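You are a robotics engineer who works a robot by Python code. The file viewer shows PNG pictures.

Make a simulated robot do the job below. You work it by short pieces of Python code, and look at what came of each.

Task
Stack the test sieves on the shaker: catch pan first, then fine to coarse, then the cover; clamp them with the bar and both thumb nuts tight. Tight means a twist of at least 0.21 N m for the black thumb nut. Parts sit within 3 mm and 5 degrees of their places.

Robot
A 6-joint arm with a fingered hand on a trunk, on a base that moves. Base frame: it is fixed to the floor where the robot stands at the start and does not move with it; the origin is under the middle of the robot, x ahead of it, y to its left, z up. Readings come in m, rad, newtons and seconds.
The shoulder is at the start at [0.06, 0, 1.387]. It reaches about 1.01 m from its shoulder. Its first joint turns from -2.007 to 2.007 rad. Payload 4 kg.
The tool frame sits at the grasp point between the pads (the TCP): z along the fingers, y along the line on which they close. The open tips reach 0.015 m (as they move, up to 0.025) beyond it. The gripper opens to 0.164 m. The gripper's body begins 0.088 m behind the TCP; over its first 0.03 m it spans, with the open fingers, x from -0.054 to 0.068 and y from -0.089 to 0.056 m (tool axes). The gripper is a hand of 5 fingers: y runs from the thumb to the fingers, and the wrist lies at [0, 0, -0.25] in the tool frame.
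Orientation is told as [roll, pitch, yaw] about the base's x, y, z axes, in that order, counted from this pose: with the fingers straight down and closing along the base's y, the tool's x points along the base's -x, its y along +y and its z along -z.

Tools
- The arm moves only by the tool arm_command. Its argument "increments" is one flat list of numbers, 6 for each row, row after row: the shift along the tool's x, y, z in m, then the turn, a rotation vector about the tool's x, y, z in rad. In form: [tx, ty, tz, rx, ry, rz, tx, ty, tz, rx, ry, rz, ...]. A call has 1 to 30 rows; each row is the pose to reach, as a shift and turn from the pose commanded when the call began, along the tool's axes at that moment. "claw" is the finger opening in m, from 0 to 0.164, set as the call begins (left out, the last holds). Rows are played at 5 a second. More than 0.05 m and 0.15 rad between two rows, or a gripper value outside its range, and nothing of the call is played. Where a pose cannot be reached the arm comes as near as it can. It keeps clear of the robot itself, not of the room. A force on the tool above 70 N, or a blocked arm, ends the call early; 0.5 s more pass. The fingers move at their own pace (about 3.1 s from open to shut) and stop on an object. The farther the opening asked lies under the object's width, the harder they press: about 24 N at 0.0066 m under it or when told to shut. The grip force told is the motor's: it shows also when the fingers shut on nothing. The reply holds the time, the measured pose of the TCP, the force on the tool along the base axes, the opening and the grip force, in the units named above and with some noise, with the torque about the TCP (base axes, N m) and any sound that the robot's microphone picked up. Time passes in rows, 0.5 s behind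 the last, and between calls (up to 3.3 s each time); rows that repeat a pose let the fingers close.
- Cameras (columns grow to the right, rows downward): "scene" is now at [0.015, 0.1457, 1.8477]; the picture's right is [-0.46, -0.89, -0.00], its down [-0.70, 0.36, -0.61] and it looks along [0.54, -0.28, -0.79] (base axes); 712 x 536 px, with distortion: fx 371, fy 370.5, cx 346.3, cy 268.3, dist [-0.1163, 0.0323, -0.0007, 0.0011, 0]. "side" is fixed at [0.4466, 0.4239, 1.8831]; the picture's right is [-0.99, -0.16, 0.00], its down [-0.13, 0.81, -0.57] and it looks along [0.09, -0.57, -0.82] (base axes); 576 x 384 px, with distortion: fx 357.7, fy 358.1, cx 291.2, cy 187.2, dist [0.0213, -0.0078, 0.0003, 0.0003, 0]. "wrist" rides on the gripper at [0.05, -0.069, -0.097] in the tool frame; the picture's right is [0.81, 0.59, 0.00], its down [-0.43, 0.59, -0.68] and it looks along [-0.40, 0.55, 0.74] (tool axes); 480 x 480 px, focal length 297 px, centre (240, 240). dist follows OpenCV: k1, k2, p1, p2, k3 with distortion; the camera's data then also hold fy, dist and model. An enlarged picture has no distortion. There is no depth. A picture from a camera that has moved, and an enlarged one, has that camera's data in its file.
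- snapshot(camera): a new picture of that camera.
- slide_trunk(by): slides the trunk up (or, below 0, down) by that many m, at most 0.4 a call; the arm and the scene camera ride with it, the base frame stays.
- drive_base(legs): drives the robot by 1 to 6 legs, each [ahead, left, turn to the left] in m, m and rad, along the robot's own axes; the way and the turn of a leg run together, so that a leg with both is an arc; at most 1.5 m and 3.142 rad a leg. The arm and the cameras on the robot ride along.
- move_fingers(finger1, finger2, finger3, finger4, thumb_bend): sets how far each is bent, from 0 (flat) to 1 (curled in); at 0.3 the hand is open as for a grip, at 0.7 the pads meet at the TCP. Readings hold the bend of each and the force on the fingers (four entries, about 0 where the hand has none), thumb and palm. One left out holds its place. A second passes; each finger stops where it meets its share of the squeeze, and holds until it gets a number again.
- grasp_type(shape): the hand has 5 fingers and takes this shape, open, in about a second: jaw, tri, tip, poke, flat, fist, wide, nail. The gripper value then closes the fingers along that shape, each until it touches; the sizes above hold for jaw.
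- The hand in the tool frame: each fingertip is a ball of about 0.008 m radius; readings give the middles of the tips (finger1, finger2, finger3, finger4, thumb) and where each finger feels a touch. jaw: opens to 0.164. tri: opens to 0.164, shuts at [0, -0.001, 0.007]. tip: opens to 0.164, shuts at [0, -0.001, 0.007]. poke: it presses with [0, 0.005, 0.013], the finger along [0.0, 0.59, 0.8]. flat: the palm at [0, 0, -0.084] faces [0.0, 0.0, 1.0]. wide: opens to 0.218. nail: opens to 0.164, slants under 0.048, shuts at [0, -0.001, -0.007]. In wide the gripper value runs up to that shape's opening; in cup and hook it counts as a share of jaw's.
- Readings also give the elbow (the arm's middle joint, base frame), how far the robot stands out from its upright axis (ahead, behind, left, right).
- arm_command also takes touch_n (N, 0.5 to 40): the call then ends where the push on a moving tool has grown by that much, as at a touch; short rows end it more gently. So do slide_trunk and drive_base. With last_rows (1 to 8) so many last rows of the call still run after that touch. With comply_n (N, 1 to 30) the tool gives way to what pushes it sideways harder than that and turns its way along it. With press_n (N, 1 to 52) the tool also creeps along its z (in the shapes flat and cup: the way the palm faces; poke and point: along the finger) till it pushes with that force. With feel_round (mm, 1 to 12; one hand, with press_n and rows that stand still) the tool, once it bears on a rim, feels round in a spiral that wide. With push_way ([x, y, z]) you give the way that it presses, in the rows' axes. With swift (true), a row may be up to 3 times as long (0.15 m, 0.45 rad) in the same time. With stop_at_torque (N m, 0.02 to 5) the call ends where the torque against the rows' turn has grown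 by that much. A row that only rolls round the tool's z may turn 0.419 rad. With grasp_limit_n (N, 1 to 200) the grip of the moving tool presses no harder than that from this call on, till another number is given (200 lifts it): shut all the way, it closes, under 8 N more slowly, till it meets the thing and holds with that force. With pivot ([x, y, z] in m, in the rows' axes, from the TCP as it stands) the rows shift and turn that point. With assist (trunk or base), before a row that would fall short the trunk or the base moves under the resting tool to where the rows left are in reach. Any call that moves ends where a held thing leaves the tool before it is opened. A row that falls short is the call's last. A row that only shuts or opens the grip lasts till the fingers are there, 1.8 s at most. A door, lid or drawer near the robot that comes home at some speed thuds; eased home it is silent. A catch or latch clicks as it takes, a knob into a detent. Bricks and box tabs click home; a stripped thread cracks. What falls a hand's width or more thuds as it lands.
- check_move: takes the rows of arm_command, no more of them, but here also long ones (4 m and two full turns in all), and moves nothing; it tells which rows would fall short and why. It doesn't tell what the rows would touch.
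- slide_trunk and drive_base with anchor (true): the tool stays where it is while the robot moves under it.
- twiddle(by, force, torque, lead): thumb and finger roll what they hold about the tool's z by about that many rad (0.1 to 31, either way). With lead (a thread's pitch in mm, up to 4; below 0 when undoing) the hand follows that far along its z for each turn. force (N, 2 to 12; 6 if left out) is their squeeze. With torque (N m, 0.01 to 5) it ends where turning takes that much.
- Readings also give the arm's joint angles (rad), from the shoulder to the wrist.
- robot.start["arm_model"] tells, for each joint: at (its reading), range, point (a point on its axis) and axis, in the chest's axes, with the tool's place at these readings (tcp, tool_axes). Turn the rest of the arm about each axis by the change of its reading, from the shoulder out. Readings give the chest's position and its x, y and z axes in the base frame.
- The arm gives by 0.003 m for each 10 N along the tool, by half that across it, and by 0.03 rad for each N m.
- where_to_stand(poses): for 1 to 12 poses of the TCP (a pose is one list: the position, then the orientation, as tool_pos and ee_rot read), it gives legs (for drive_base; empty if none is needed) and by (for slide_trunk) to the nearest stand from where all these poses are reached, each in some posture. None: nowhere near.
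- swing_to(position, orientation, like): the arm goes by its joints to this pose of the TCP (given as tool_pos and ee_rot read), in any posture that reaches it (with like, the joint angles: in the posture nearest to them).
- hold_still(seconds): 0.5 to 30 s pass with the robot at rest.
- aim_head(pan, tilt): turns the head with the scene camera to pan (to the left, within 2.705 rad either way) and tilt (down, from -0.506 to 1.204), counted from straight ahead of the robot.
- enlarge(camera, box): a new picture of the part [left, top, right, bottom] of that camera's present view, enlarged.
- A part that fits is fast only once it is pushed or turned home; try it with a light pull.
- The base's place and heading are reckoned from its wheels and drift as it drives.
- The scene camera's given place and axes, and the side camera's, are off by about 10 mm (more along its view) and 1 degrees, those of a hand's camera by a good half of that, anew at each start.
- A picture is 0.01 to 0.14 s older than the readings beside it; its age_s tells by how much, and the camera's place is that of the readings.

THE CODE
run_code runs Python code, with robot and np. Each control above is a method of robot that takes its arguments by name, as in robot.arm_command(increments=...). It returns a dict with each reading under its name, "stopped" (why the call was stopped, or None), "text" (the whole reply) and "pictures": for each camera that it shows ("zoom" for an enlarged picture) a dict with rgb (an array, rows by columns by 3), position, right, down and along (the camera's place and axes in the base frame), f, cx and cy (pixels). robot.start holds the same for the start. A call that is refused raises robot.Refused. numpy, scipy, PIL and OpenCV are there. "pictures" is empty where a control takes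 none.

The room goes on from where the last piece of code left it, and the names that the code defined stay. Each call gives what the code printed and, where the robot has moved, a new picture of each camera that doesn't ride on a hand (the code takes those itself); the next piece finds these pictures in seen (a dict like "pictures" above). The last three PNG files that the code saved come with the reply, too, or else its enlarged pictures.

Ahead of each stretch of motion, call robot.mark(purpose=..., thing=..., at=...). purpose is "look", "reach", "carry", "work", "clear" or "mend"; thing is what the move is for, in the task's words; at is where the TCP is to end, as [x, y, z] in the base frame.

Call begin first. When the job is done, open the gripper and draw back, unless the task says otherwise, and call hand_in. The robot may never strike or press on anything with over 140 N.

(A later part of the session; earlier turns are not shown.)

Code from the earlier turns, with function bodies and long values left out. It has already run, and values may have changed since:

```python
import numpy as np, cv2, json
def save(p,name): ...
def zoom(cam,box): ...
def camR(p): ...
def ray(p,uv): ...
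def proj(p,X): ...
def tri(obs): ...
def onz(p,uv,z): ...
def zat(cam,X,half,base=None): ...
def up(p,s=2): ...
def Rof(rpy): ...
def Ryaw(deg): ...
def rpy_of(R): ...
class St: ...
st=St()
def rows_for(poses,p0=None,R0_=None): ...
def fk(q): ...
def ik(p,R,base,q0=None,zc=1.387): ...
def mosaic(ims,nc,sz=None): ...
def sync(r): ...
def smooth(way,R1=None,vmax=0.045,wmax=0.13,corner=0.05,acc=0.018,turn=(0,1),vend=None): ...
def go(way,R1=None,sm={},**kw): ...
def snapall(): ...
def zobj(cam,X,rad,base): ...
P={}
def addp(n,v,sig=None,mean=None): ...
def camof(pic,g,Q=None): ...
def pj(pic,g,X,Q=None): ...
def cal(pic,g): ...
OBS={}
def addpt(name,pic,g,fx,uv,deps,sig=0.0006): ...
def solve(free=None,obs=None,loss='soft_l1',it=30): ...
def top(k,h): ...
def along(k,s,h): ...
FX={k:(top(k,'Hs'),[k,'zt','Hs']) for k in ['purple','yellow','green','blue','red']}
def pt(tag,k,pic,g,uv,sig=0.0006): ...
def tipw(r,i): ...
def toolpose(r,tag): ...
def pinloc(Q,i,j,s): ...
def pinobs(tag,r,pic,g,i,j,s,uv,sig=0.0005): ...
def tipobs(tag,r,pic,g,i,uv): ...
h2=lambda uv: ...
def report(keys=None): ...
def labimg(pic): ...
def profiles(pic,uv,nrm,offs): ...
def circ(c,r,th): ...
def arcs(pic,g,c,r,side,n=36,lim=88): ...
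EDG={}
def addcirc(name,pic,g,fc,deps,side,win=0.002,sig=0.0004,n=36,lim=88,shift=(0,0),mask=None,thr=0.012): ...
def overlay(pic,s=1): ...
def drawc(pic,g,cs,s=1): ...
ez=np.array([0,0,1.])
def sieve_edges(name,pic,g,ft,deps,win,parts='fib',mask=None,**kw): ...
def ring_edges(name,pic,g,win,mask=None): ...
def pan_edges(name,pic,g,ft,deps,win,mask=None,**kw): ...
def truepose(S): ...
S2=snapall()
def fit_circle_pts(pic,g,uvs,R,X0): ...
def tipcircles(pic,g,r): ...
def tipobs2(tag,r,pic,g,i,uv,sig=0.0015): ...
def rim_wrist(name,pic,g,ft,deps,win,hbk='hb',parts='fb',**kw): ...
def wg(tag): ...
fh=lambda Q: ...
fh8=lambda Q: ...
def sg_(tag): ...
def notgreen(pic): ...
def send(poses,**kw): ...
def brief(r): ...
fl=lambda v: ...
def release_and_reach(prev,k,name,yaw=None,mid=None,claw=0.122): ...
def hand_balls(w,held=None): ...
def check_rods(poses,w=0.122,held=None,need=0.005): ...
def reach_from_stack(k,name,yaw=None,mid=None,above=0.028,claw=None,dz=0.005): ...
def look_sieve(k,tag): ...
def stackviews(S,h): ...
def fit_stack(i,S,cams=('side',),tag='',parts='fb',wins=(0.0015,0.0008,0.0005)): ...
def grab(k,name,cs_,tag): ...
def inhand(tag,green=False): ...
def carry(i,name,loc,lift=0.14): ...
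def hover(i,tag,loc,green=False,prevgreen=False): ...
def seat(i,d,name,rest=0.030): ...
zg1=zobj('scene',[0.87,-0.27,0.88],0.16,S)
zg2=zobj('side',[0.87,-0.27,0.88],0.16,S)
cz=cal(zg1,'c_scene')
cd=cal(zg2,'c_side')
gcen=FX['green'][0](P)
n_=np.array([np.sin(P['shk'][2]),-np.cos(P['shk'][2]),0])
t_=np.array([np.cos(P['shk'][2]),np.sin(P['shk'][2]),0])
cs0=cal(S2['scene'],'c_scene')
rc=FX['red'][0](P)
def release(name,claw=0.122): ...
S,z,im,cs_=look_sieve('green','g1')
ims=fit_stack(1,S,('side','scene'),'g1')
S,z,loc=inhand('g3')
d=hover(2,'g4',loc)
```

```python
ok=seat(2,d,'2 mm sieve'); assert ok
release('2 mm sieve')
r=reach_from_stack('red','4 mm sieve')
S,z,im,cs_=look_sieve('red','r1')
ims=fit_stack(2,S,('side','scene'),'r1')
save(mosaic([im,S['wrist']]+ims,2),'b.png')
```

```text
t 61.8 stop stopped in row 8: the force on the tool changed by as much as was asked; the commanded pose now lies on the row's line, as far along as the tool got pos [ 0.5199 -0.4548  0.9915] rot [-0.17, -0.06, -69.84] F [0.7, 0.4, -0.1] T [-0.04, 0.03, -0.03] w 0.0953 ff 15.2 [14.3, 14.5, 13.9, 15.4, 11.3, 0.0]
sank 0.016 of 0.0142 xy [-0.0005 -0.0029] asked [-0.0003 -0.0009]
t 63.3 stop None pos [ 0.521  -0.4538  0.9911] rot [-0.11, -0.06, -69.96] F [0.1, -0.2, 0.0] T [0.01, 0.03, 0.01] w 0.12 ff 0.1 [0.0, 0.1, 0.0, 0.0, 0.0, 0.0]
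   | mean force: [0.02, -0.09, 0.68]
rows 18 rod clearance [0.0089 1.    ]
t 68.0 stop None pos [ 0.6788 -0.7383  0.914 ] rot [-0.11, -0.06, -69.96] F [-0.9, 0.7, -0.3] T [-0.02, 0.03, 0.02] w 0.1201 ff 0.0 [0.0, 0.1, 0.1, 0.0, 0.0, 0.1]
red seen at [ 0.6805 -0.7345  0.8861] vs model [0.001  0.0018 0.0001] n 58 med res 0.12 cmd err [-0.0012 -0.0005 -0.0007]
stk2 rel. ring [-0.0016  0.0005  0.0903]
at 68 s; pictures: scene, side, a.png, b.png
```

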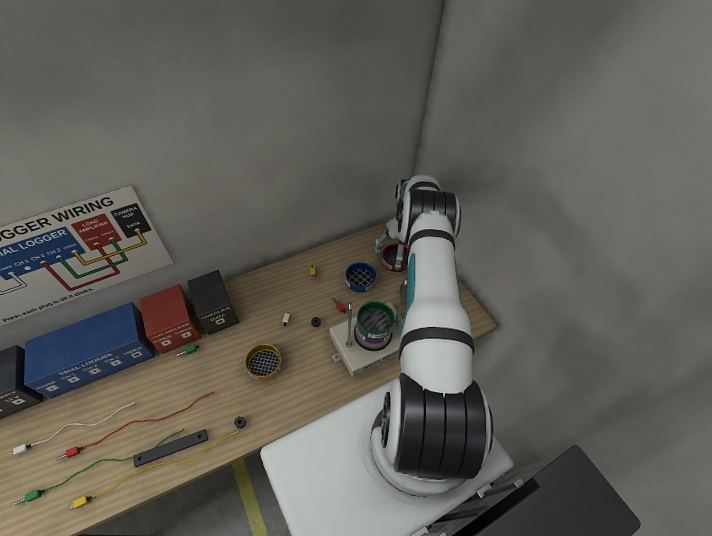

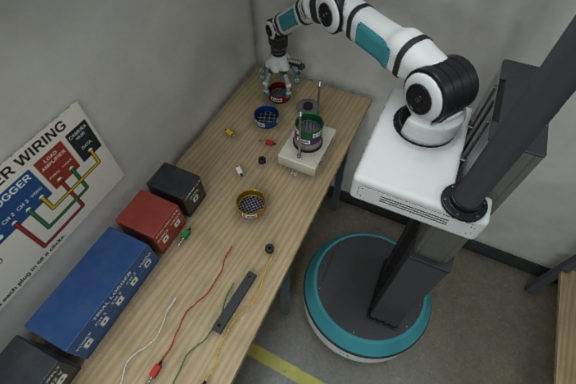

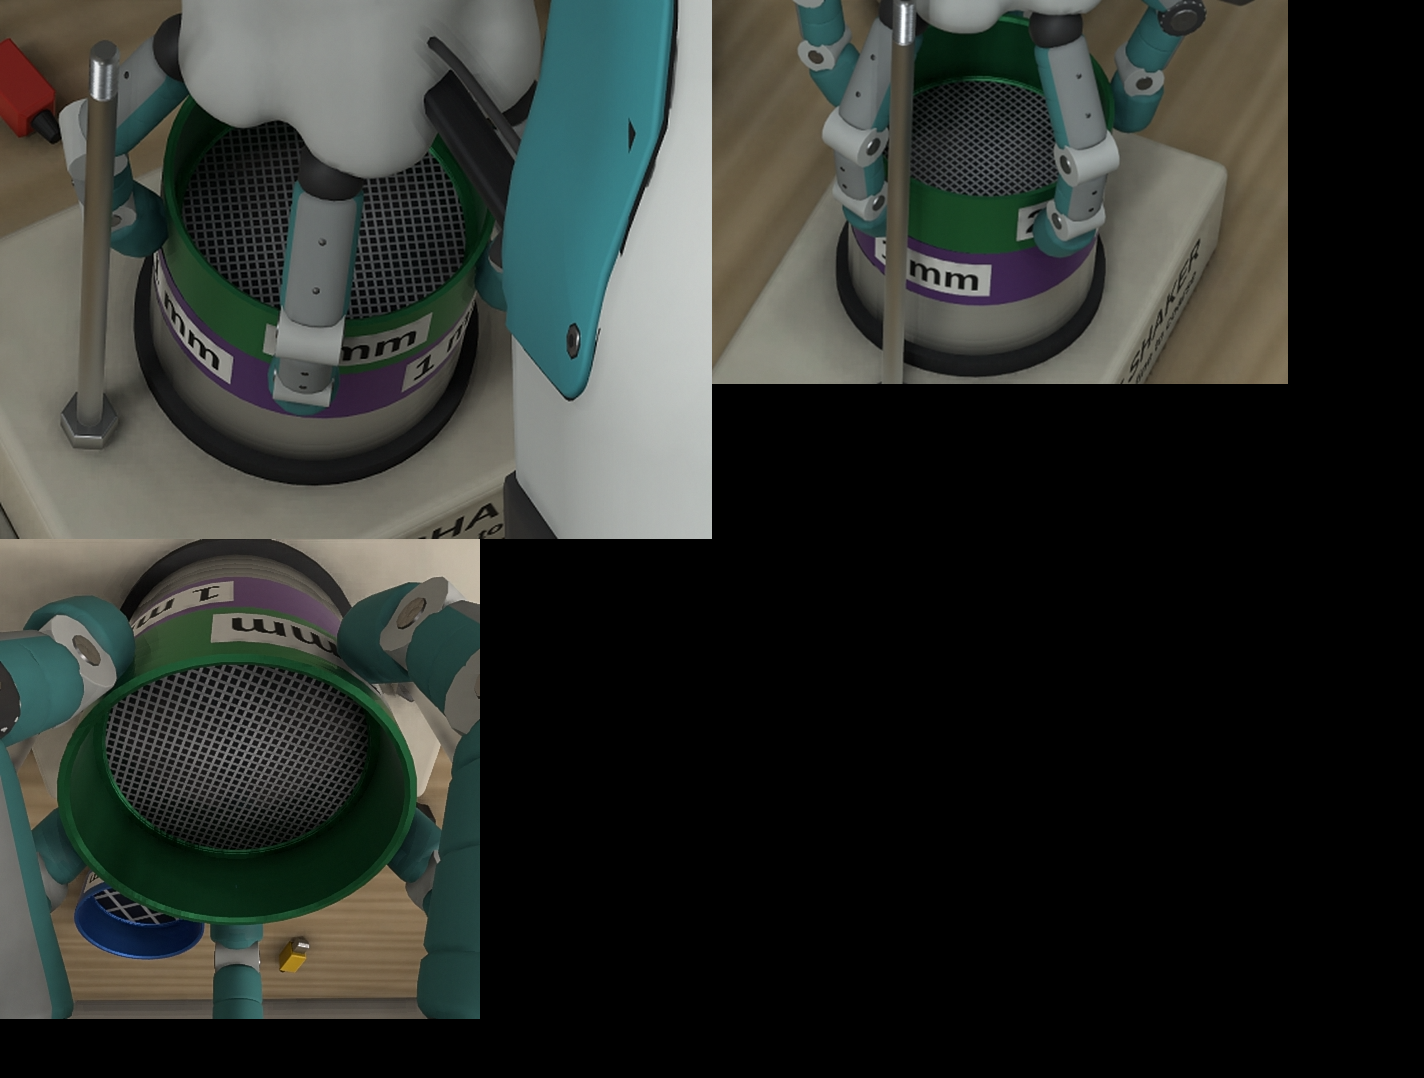

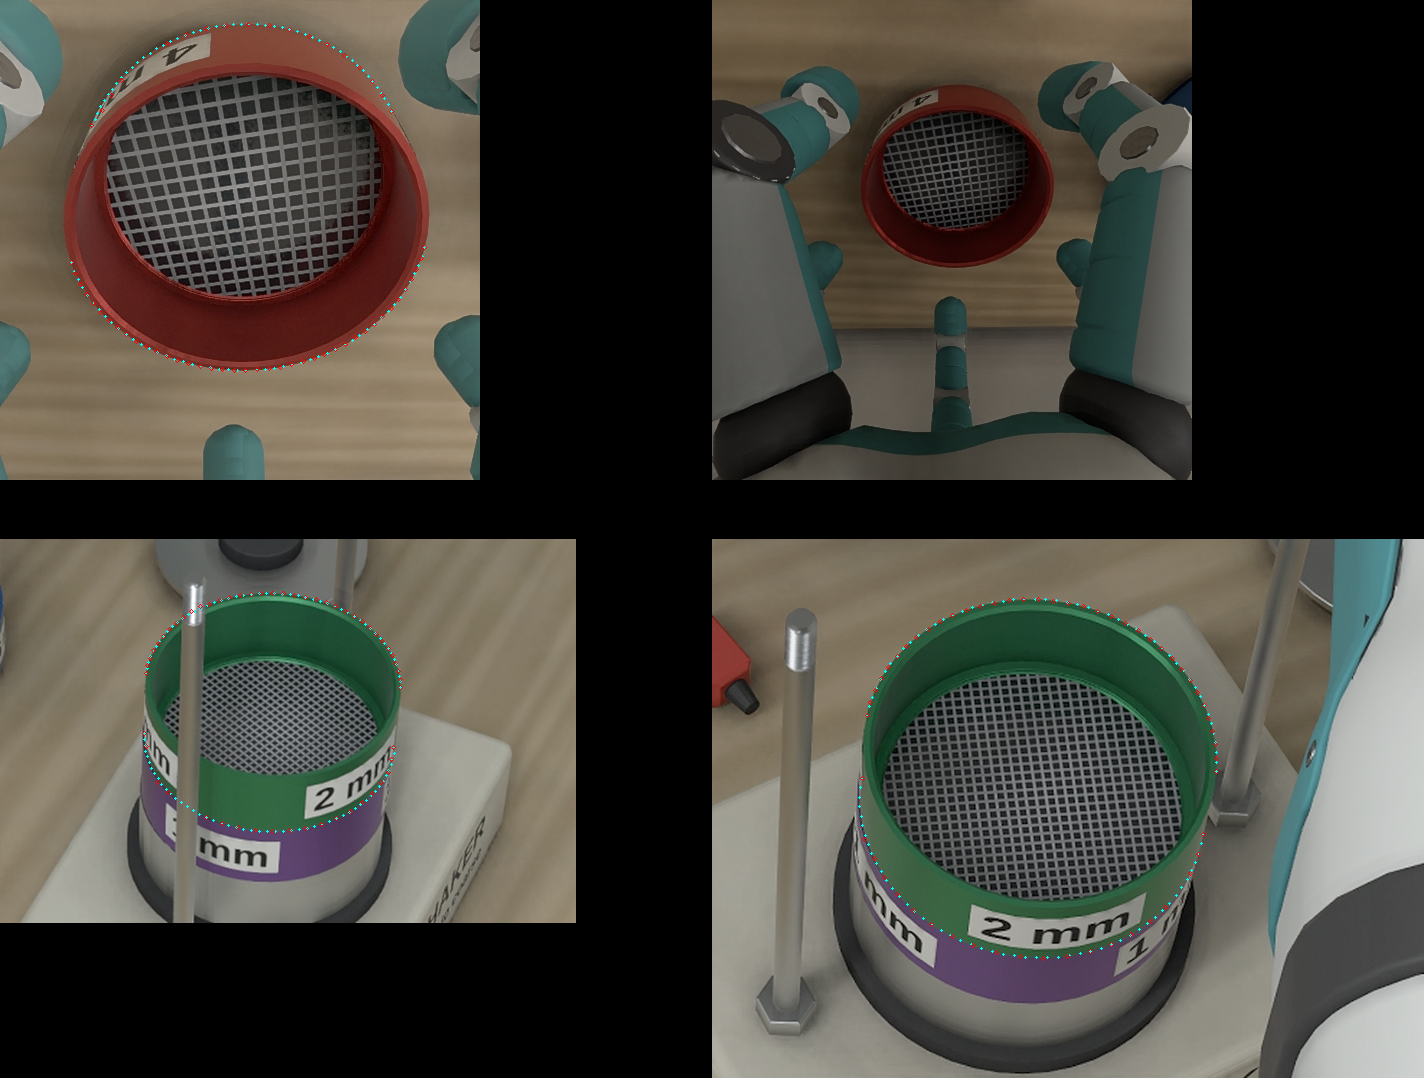

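```python
r=grab('red','4 mm sieve',cs_,'r2')
S,z,loc=inhand('r3'); assert np.linalg.norm(loc[:2])<0.004 and abs(loc[2]+0.006)<0.003
ARM=np.array([-0.0014,0.0003,0.0005])
r=carry(3,'4 mm sieve',loc)
d=hover(3,'r4',loc)
```

```text
t 69.2 stop None pos [ 0.6822 -0.7342  0.8797] rot [-0.11, 0.06, -69.96] F [0.0, 0.3, 0.2] T [0.0, -0.01, 0.0] w 0.1201 ff 0.2 [0.0, 0.0, 0.1, 0.0, 0.0, 0.0]
red seen at [ 0.6799 -0.7361  0.8875] vs model [0.0004 0.0002 0.0015] n 48 med res 0.11 cmd err [-0.0003  0.0005 -0.0001]
t 70.6 stop None pos [ 0.6821 -0.7344  0.8796] rot [-0.11, -0.06, -69.96] F [1.4, 0.2, 0.2] T [0.01, 0.06, -0.02] w 0.0949 ff 14.8 [13.0, 13.7, 13.9, 14.1, 13.0, 0.1]
   | mean force: [-0.26, -0.18, -0.18]
[[0.0481, -0.0162, 0.0063], [0.0293, 0.0402, 0.0077], [-0.0306, 0.0395, 0.0051], [-0.0485, -0.0161, 0.0072], [0.0001, -0.0507, 0.006]]
in hand [-0.0014  0.0001 -0.0061]
rows 21 rod clearance [8.7e-03 1.8e+01]
t 75.9 stop None pos [ 0.5184 -0.4538  1.0326] rot [-0.11, -0.06, -69.96] F [-0.4, -0.8, -1.1] T [0.01, 0.01, 0.02] w 0.0945 ff 15.0 [13.2, 14.3, 14.7, 14.6, 11.7, 0.1]
offset [-0.0006  0.0008  0.0421] sig [0.0001 0.0002 0.0003] ew [ 0.0005  0.0006 -0.0012 -0.0004  0.0003  0.0001] loc now [-0.0015  0.0004 -0.0078] arm [-0.0019  0.001   0.    ] base-ring [-0.0016  0.0004  0.0902]
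at 76 s; pictures: scene, side, a.png
```

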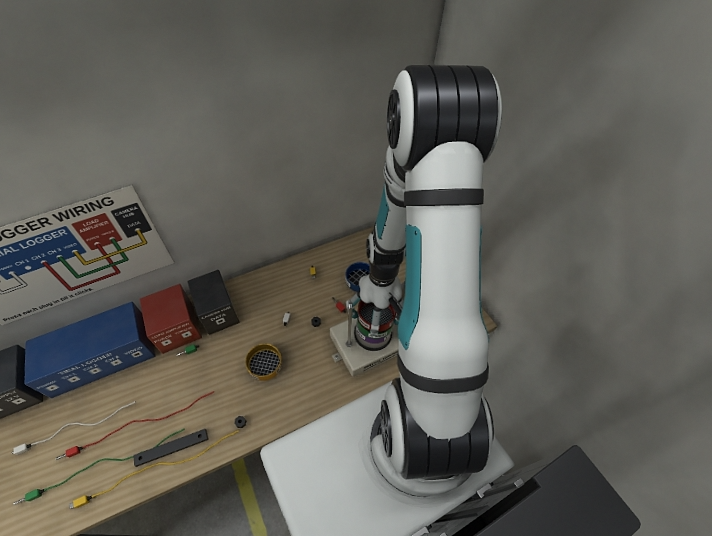

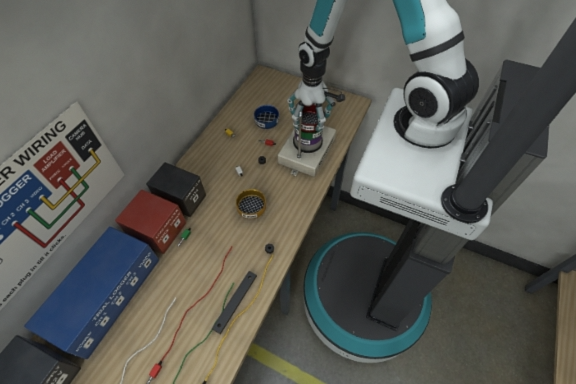

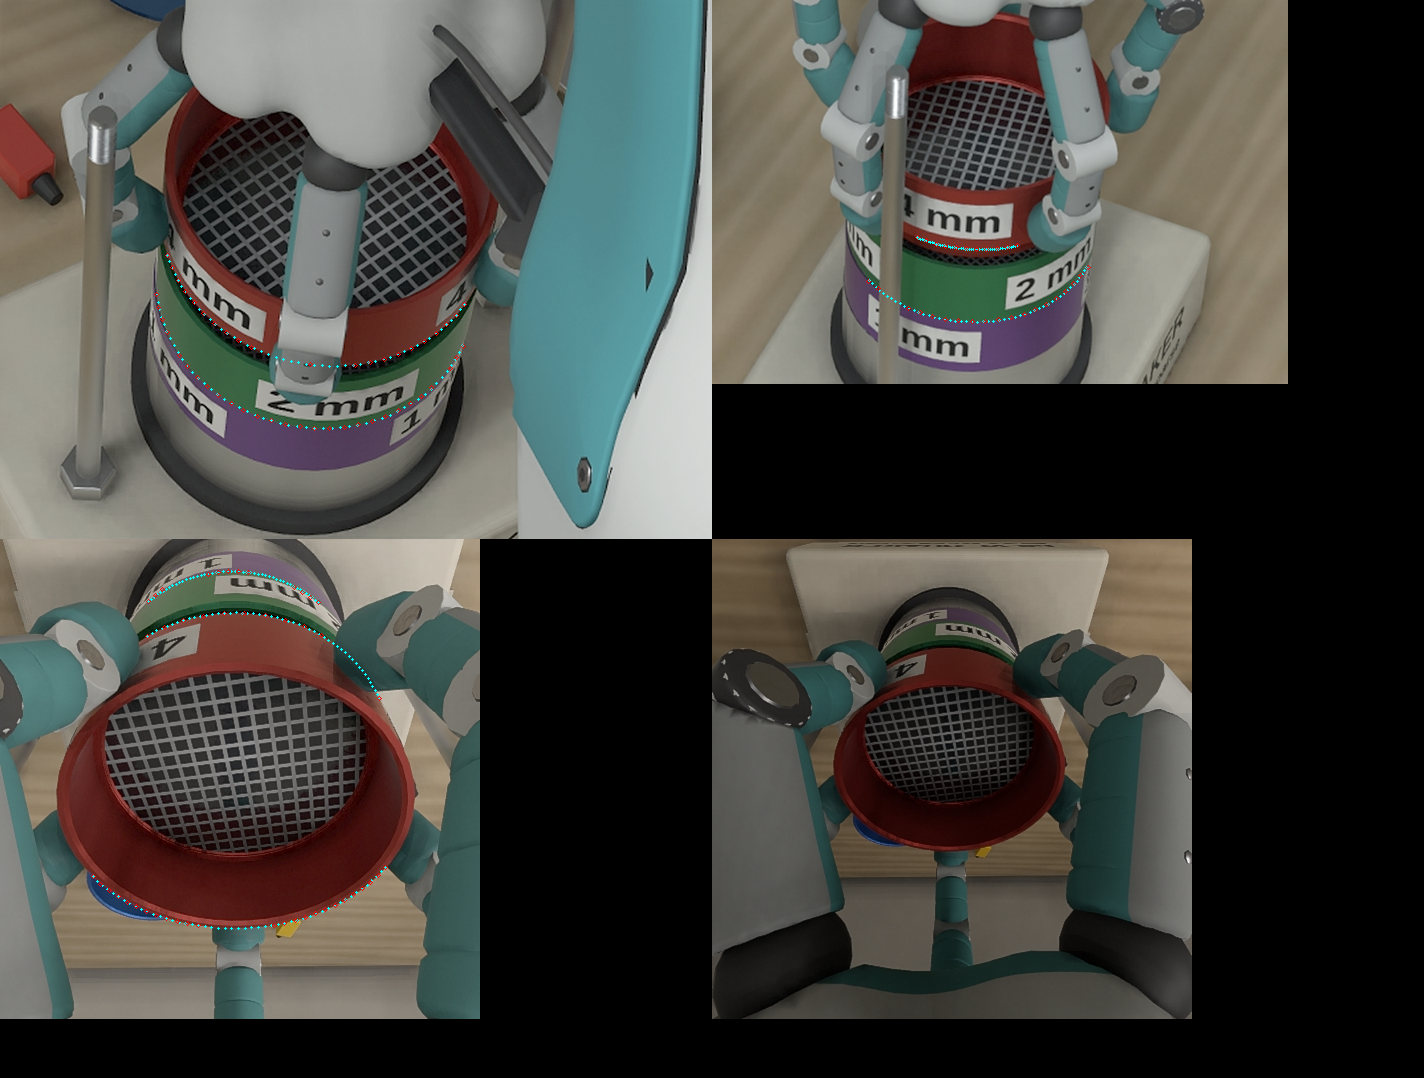

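```python
def seat(i,d,name,rest=0.030):
    b=P['stk%d'%(i-1)]-FX['ring'][0](P); w1=-np.clip(0.5*b[:2],-0.0005,0.0005); w2=-np.clip(b[:2],-0.001,0.001)
    p0=st.p.copy(); x1=np.r_[w1-d[:2],0]; x2=np.r_[w2-d[:2],0]; D=d[2]-rest; pa=truepose(snapall())[0]
    poses=[(p0+x+[0,0,-z],st.R) for x,z in [(0.8*x1,0.0015),(x1,0.004),(x1,0.5*(0.004+D-0.002)),(x2,D-0.002),(x2,D),(x2,D+0.0015),(x2,D+0.003),(x2,D+0.0045)]]
    r=send(poses,touch_n=5); S=snapall(); pb=truepose(S)[0]
    print('sank',round(pa[2]-pb[2],4),'of',round(D,4),'xy',(pb-pa)[:2].round(4),'asked',x2[:2].round(4))
    return abs(pa[2]-pb[2]-D)<0.0025
ok=seat(3,d,'4 mm sieve'); print(ok)
d2=hover(3,'r5',loc)
```

```text
t 77.8 stop stopped in row 7: the force on the tool changed by as much as was asked; the commanded pose now lies on the row's line, as far along as the tool got pos [ 0.5194 -0.4552  1.0217] rot [0.06, -0.06, -69.9] F [-0.1, 0.9, -0.6] T [-0.02, -0.01, 0.01] w 0.094 ff 15.4 [13.2, 14.4, 15.0, 15.2, 11.4, 0.0]
sank 0.0109 of 0.0121 xy [ 0.0028 -0.0025] asked [ 0.0016 -0.0012]
True
offset [ 0.0005 -0.001   0.0306] sig [0.0001 0.0002 0.0003] ew [ 0.0004 -0.0003  0.0011  0.0002  0.0002  0.0001] loc now [-0.0002 -0.0009 -0.0072] arm [-0.0025  0.0003  0.0005] base-ring [-0.0016  0.0004  0.0903]
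at 78 s; pictures: scene, side, a.png
```

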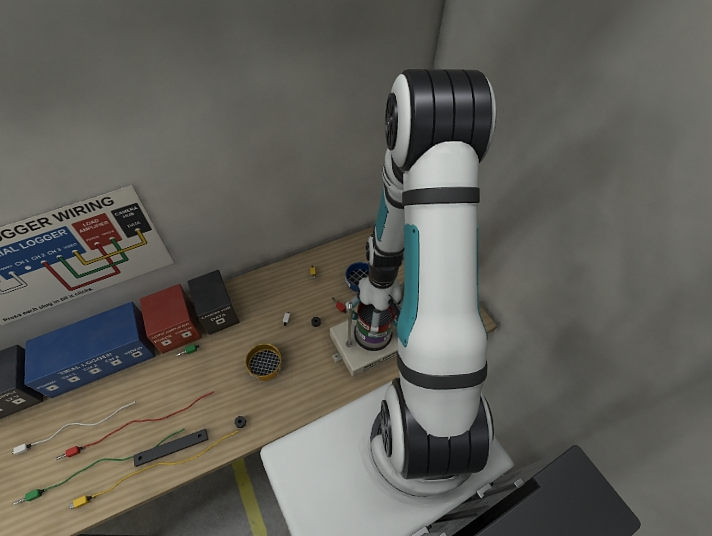

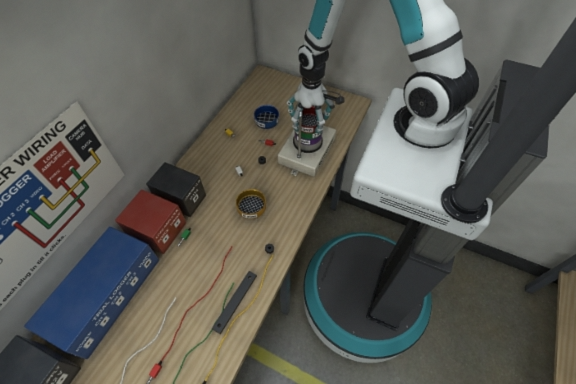

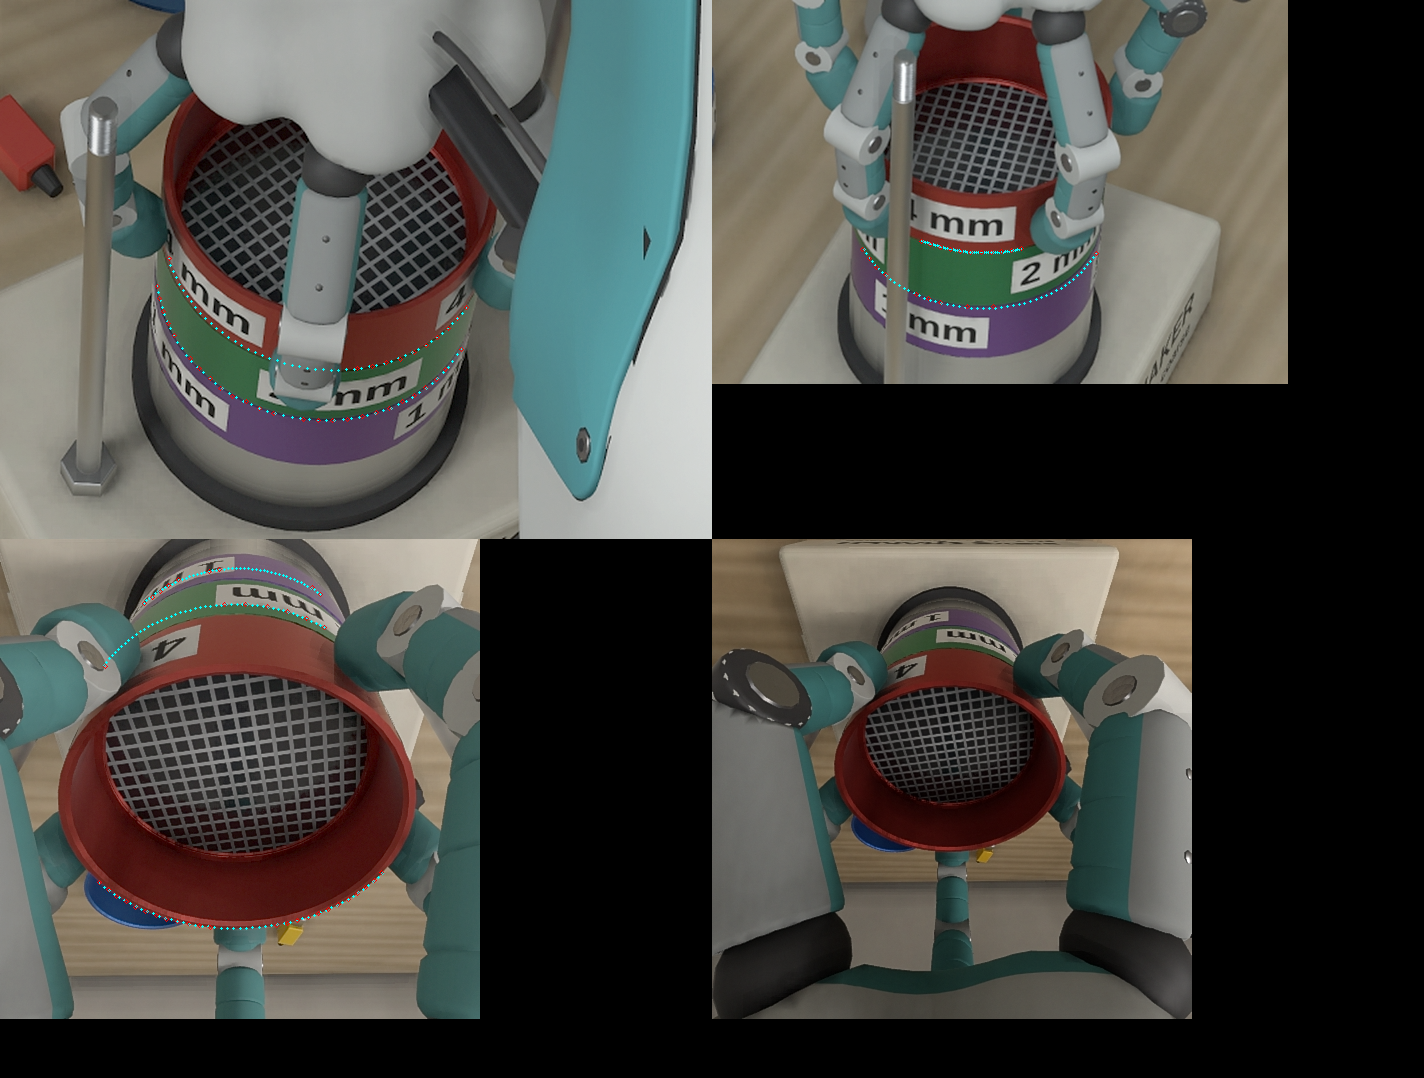

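```python
def drop(pred):
    for k in [k for k in OBS if pred(str(k))]: OBS.pop(k);EDG.pop(k,None)
drop(lambda s:'wr5' in s)
release('4 mm sieve')
r=reach_from_stack('yellow','8 mm sieve')
S,z,im,cs_=look_sieve('yellow','y1')
ims=fit_stack(3,S,('side',),'y1')
save(mosaic([im,S['wrist']]+ims,2),'b.png')
```

```text
t 79.4 stop None pos [ 0.5207 -0.4547  1.0206] rot [-0.17, -0.06, -69.9] F [-0.2, 0.0, -0.5] T [0.0, -0.01, 0.03] w 0.1188 ff 0.1 [0.0, 0.0, 0.0, 0.1, 0.0, 0.1]
   | mean force: [-0.41, 0.15, 0.56]
rows 18 rod clearance [0.0106 1.    ]
t 84.2 stop None pos [ 0.6748 -0.1755  0.9117] rot [-0.17, -0.06, -69.9] F [0.6, -0.7, -0.1] T [-0.01, -0.01, 0.01] w 0.1184 ff 0.1 [0.0, 0.0, 0.1, 0.0, 0.0, 0.0]
yellow seen at [ 0.6737 -0.1748  0.8865] vs model [ 0.0002 -0.0007  0.0005] n 59 med res 0.13 cmd err [ 0.0009 -0.0007 -0.0009]
stk3 rel. ring [-0.0008  0.0004  0.1203]
at 84 s; pictures: scene, side, b.png
```

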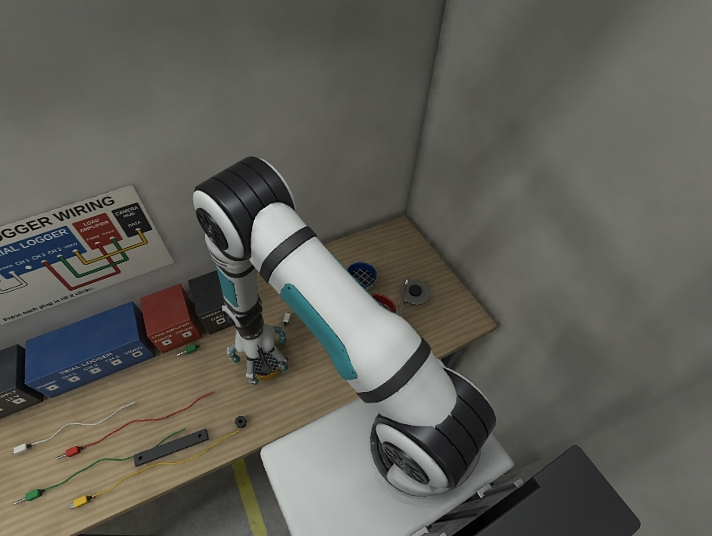

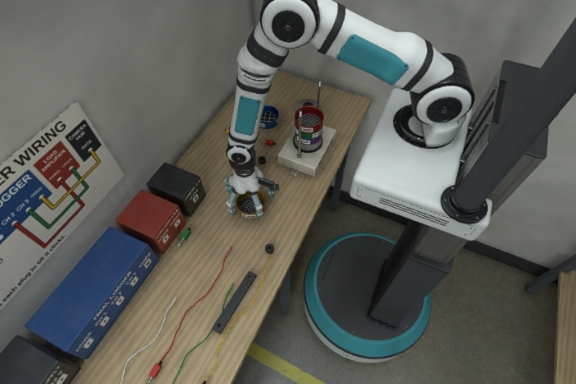

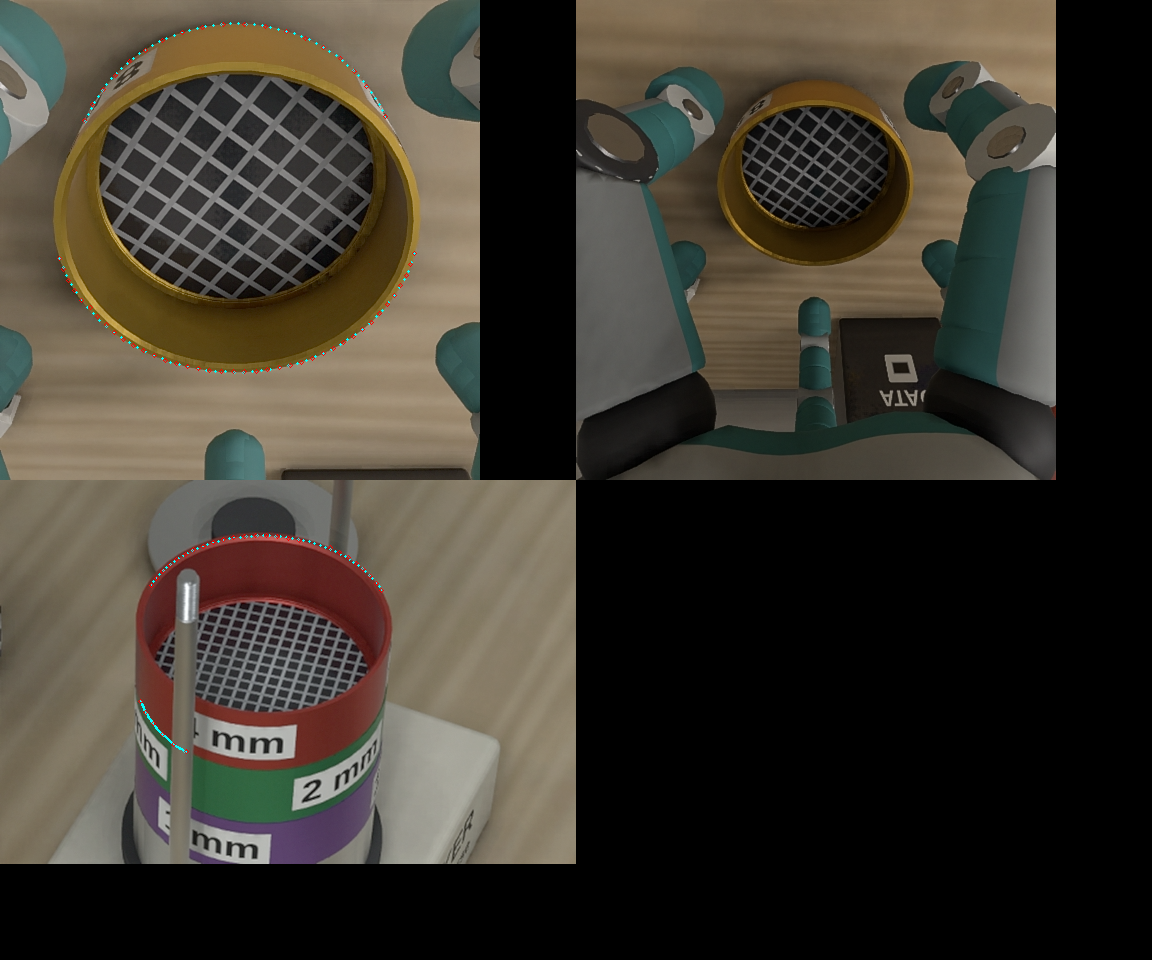

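```python
def wg(tag):
    n='ew_'+tag
    if n not in P: addp(n,np.zeros(6),[.001]*3+[.001]*3)
    return (n,'c_wrist')
def hover(i,tag,loc):
    S=snapall(); p,R=truepose(S); g=wg(tag); gs=sg_(tag); n='held'+tag; b='stk%d'%(i-1)
    addp(n,p+R@loc); f=lambda Q:Q[n]; fb=lambda Q:Q[b]
    pw=zobj('wrist',p-[0,0,0.012],0.072,S); ps=zobj('scene',p-[0,0,.03],0.08,S); pd=zobj('side',p-[0,0,.03],0.075,S)
    mw,ms,md=notgreen(pw),notgreen(ps),notgreen(pd)
    low=lambda ff:(lambda Q:(ff(Q)-ez*Q['hb'],Q['Ro'][0]))
    rim_wrist(('w'+tag,'held'),pw,g,f,[n],0.001,mask=mw)
    P[n][:]=st.p+ARM+R@loc
    for it,win in enumerate([0.002,0.0012,0.0008,0.0005]):
        if it: 
            rim_wrist(('w'+tag,'held'),pw,g,f,[n],win,mask=mw)
            addcirc((('w'+tag,b),'b'),pw,g,low(fb),[b,'Ro','hb'],'near',win,n=20,lim=36,sig=0.0003,mask=mw)
        addcirc((('s'+tag,b),'b'),ps,gs,low(fb),[b,'Ro','hb'],'near',min(win,.001),n=30,lim=75,mask=ms)
        addcirc((('s'+tag,'held'),'b'),ps,gs,low(f),[n,'Ro','hb'],'near',win,n=30,lim=75,mask=ms)
        addcirc((('d'+tag,'held'),'b'),pd,'c_side',low(f),[n,'Ro','hb'],'near',win,n=12,lim=25,mask=md)
        addcirc((('d'+tag,b),'b'),pd,'c_side',low(fb),[b,'Ro','hb'],'near',min(win,.001),n=24,lim=70,mask=md)
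        s=solve(free=[n,g[0],gs[0],b],loss='cauchy',it=8)
    d=P[n]-P[b]; print('offset',d.round(4),'sig',s[n].round(4),'ew',P[g[0]].round(4),'arm',(P[n]-R@loc-st.p).round(4),'base-ring',(P[b]-FX['ring'][0](P)).round(4))
    save(mosaic([overlay(v) for v in [ps,pd,pw]]+[S['wrist']],2),'a.png')
    return d
r=grab('yellow','8 mm sieve',cs_,'y2')
S,z,loc=inhand('y3'); assert np.linalg.norm(loc[:2])<0.004 and abs(loc[2]+0.006)<0.003
ARM=np.array([-0.0018,0.0005,0.0003])
r=carry(4,'8 mm sieve',loc)
d=hover(4,'y4',loc)
```

```text
t 85.5 stop None pos [ 0.6728 -0.175   0.8804] rot [-0.23, -0.06, -69.9] F [0.1, 0.4, -0.4] T [0.0, -0.02, -0.03] w 0.1184 ff 0.1 [0.0, 0.0, 0.0, 0.1, 0.0, 0.0]
yellow seen at [ 0.6741 -0.1738  0.8861] vs model [0.0005 0.0003 0.0001] n 51 med res 0.07 cmd err [ 0.0004  0.0009 -0.0008]
t 86.9 stop None pos [ 0.6745 -0.1749  0.8797] rot [-0.23, -0.06, -69.9] F [0.5, 0.5, 0.0] T [0.0, 0.02, -0.02] w 0.0956 ff 14.8 [11.8, 11.1, 11.2, 11.4, 8.0, 0.1]
   | mean force: [0.11, 0.01, 0.04]
[[0.0476, -0.0172, 0.006], [0.0298, 0.0399, 0.0071], [-0.0297, 0.0399, 0.0065], [-0.0476, -0.0164, 0.0062], [-0.001, -0.0511, 0.0075]]
in hand [-0.0014  0.0012 -0.0019]
Traceback (most recent call last):
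  File "code39", line 27, in <module>
    S,z,loc=inhand('y3'); assert np.linalg.norm(loc[:2])<0.004 and abs(loc[2]+0.006)<0.003
                                 ^^^^^^^^^^^^^^^^^^^^^^^^^^^^^^^^^^^^^^^^^^^^^^^^^^^^^^^^^
AssertionError
at 87 s; pictures: scene, side, a.png
```

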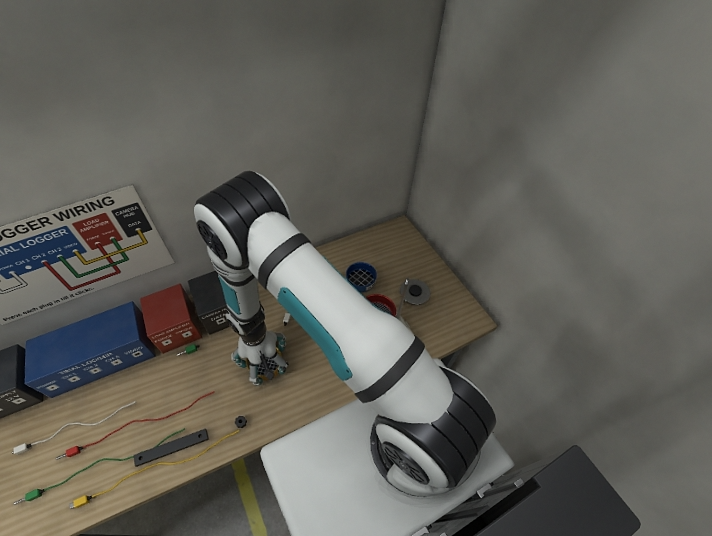

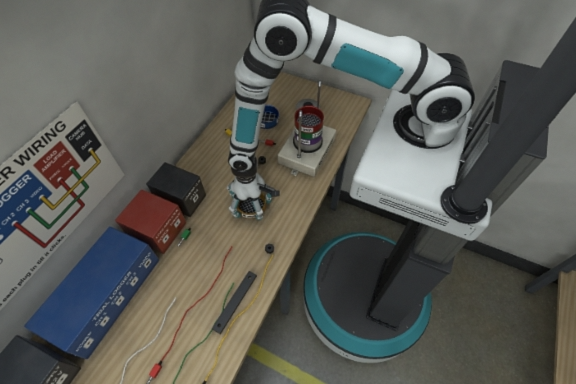

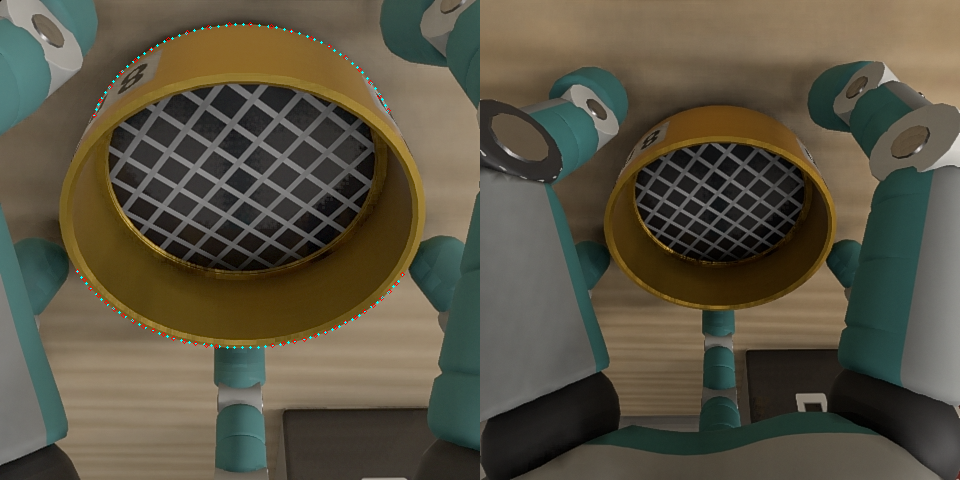

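```python
im0=overlay(z)
def inhand(tag,init=(-0.001,-0.0003,-0.006)):
    S=snapall(); p,R=truepose(S); g=wg(tag); z=zobj('wrist',p,0.068,S); n='held'+tag
    addp(n,p+R@np.array(init),[0.003,0.003,0.001]); f=lambda Q:Q[n]
    for win in [0.0012,0.0008,0.0005]:
        rim_wrist(('w'+tag,'held'),z,g,f,[n],win,mask=notgreen(z)); solve(free=[n],loss='cauchy',it=5)
    loc=R.T@(P[n]-p); print('in hand',loc.round(4)); return S,z,loc
drop(lambda s:'wy3' in s)
S,z,loc=inhand('y3b')
save(mosaic([im0,overlay(z)],2),'a.png')
```

```text
in hand [-0.0009  0.     -0.0063]
at 87 s; pictures: a.png
```

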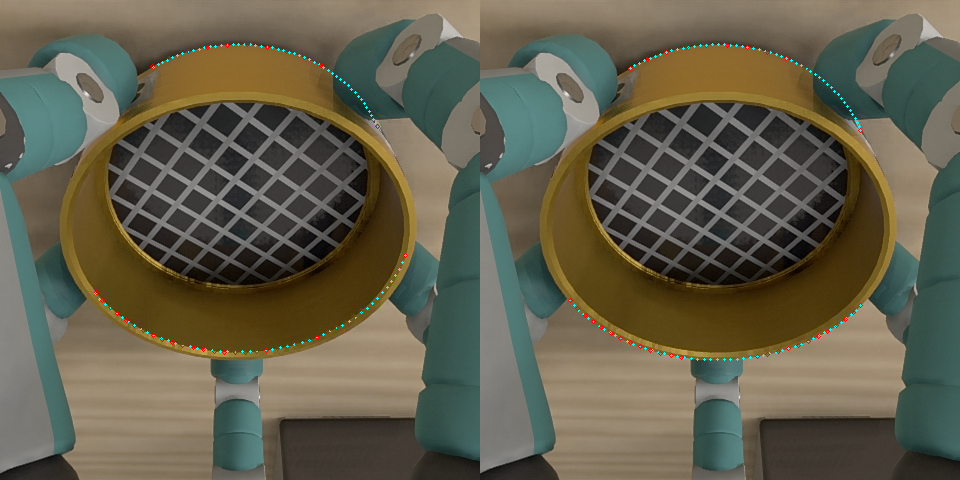

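```python
ARM=np.array([-0.0018,0.0005,0.0003])
r=carry(4,'8 mm sieve',loc)
d=hover(4,'y4',loc)
```

```text
rows 20 rod clearance [1.03e-02 1.90e+01]
t 91.4 stop None pos [ 0.5213 -0.4543  1.0628] rot [-0.17, -0.06, -69.9] F [0.1, -0.5, -1.5] T [0.03, -0.01, -0.01] w 0.0952 ff 14.3 [11.5, 11.4, 12.2, 12.4, 7.7, 0.0]
offset [-0.0007  0.0011  0.0422] sig [0.0002 0.0003 0.0004] ew [-0.0003  0.0002 -0.0023 -0.0002 -0.0001 -0.    ] arm [-0.0021  0.0005 -0.0007] base-ring [-0.0004 -0.0007  0.1196]
at 91 s; pictures: scene, side, a.png
```

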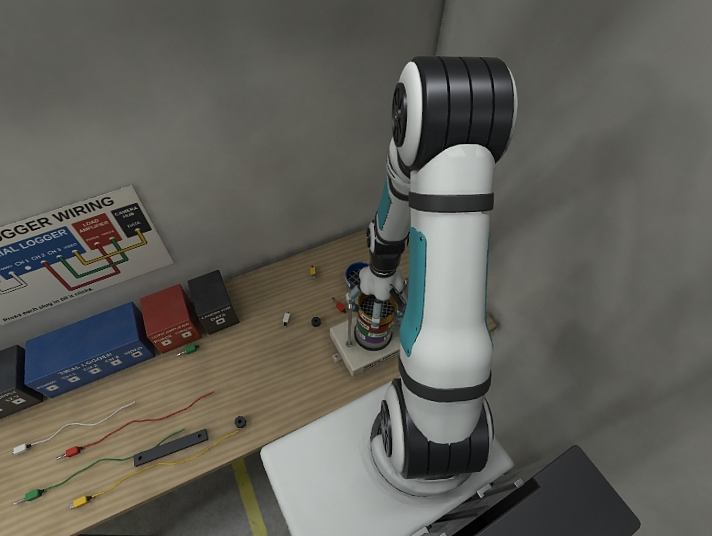

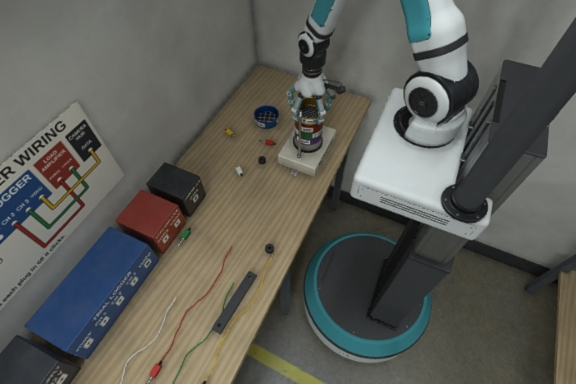

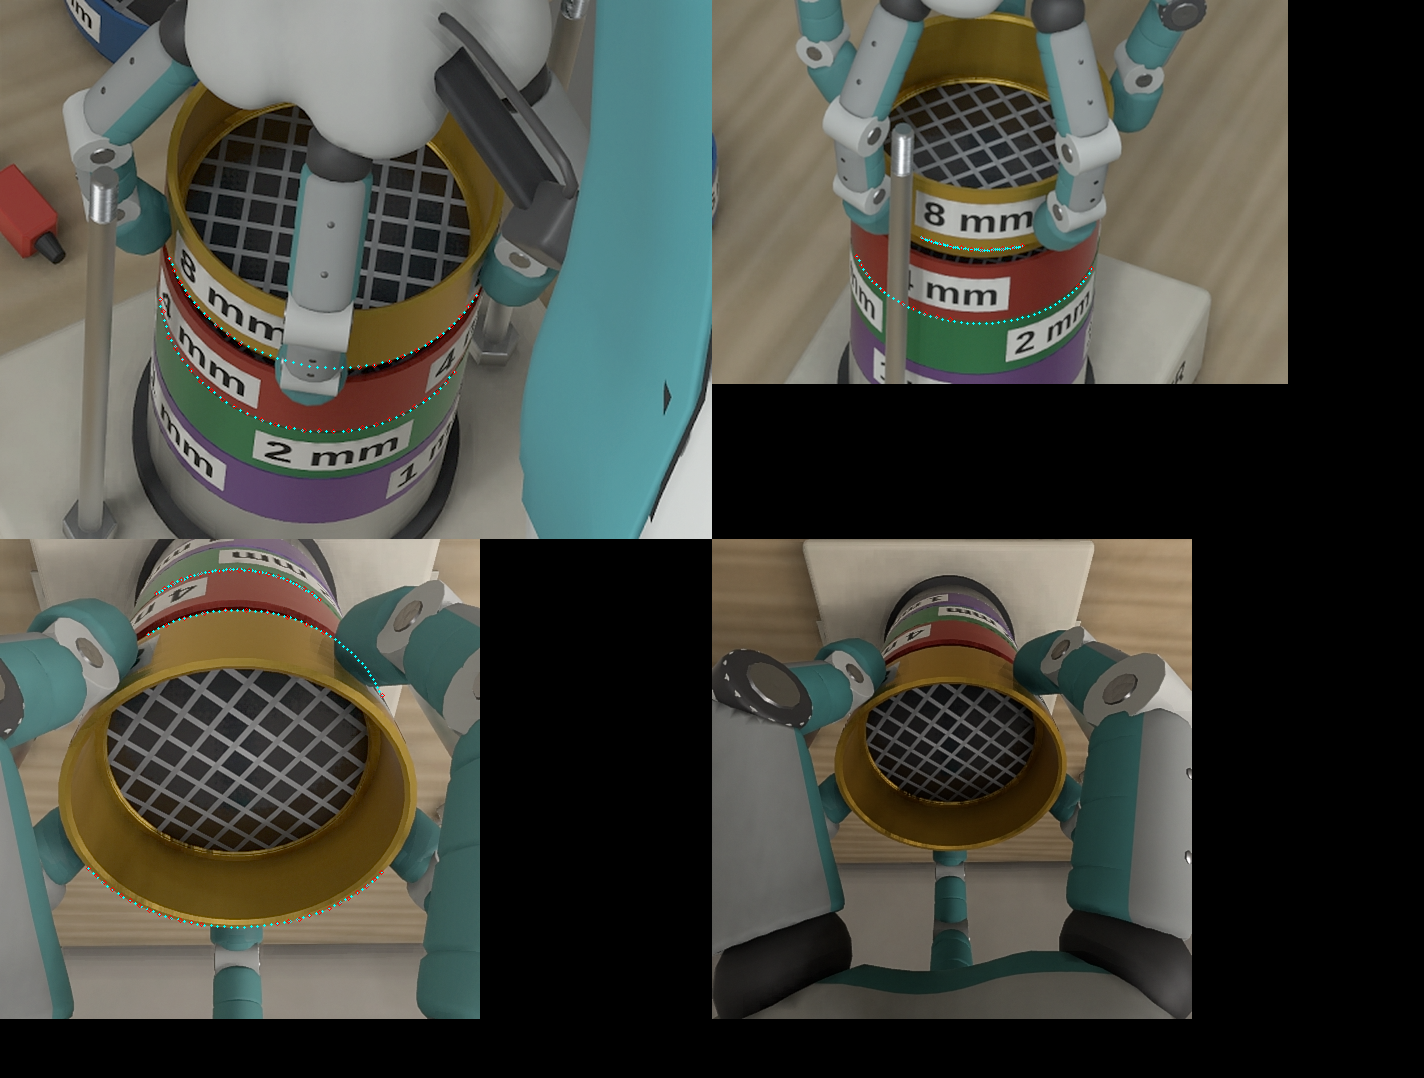

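```python
ok=seat(4,d,'8 mm sieve'); assert ok
release('8 mm sieve',0.124)
r=reach_from_stack('blue','16 mm sieve')
S,z,im,cs_=look_sieve('blue','b1')
ims=fit_stack(4,S,('side','scene'),'b1')
save(mosaic([im,S['wrist']]+ims,2),'b.png')
```

```text
t 93.3 stop stopped in row 7: the force on the tool changed by as much as was asked; the commanded pose now lies on the row's line, as far along as the tool got pos [ 0.5216 -0.4553  1.0517] rot [-0.17, -0.06, -69.79] F [-0.7, 0.1, -0.2] T [-0.03, 0.03, -0.01] w 0.09 ff 14.8 [15.0, 14.0, 14.0, 15.3, 12.9, 0.1]
sank 0.0093 of 0.0122 xy [ 0.0008 -0.0032] asked [ 0.0011 -0.0004]
Traceback (most recent call last):
  File "code42", line 2, in <module>
    ok=seat(4,d,'8 mm sieve'); assert ok
                                      ^^
AssertionError
at 93 s; pictures: scene, side
```

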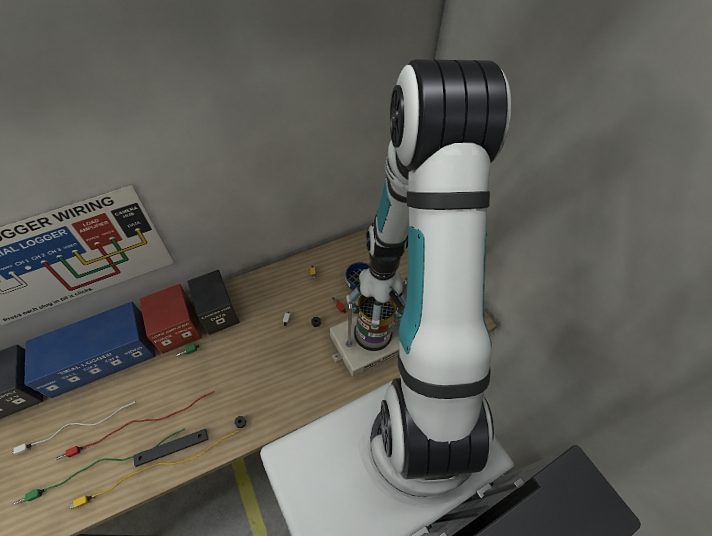

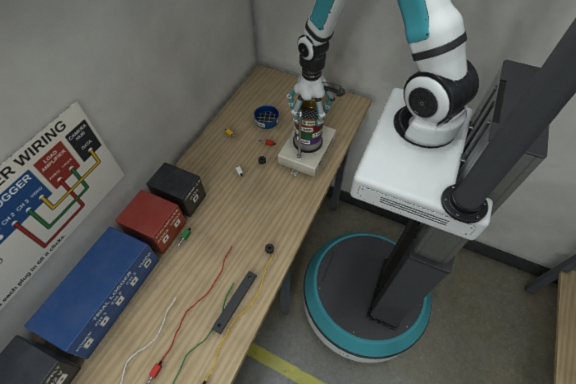

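```python
print(st.last['text'])
d2=hover(4,'y5',loc)
```

```text
time: 93.3
tool_pos: [0.5216, -0.4553, 1.0517]
ee_rot: [-0.003, -0.001, -1.218]
wrist_force: [-0.7, 0.1, -0.2]
ft_torque: [-0.03, 0.03, -0.01]
gripper_width: 0.09
finger_force: 14.8
shape: jaw
bend: [0.48, 0.49, 0.49, 0.48, 0.47]
finger forces: [15.0, 14.0, 14.0, 15.3, 12.9, 0.1]
fingertips: [[0.0496, -0.0165, 0.0061], [0.0306, 0.0416, 0.0061], [-0.0295, 0.0422, 0.0053], [-0.0501, -0.0173, 0.0056], [-0.0006, -0.053, 0.0059]]
touch: [[0.0476, -0.0159, 0.0061], [0.0291, 0.0393, 0.0064], [-0.0295, 0.04, 0.0061], [-0.0474, -0.0163, 0.0066], [0.0001, -0.0512, 0.0055]]
joint angles: [0.419, 0.532, 0.0, 2.274, -0.012, 0.335, -1.019]
elbow: [0.3856, -0.3468, 1.6714]
joints allow a turn about the tool's z of: [4.014, -1.92]
trunk travel left (down, up): [-0.915, 0.075]
robot x, y, heading: [0.1642, -0.2003, -0.259]
stands out: [0.495, 0.331, 0.318, 0.314]
chest position: [0.1665, -0.1995, 1.3877]
chest axes: [[0.9664, -0.2572, -0.0012], [0.2572, 0.9664, -0.0002], [0.0012, -0.0001, 1.0]]
head pan, tilt: [-0.478, 0.909]
stopped in row 7: the force on the tool changed by as much as was asked; the commanded pose now lies on the row's line, as far along as the tool got
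offset [-0.0004 -0.0003  0.032 ] sig [0.0001 0.0002 0.0003] ew [ 0.0018 -0.0009 -0.0025  0.      0.0002  0.    ] arm [-0.0029 -0.0005  0.0012] base-ring [-0.0004 -0.0007  0.1197]
at 93 s; pictures: a.png
```

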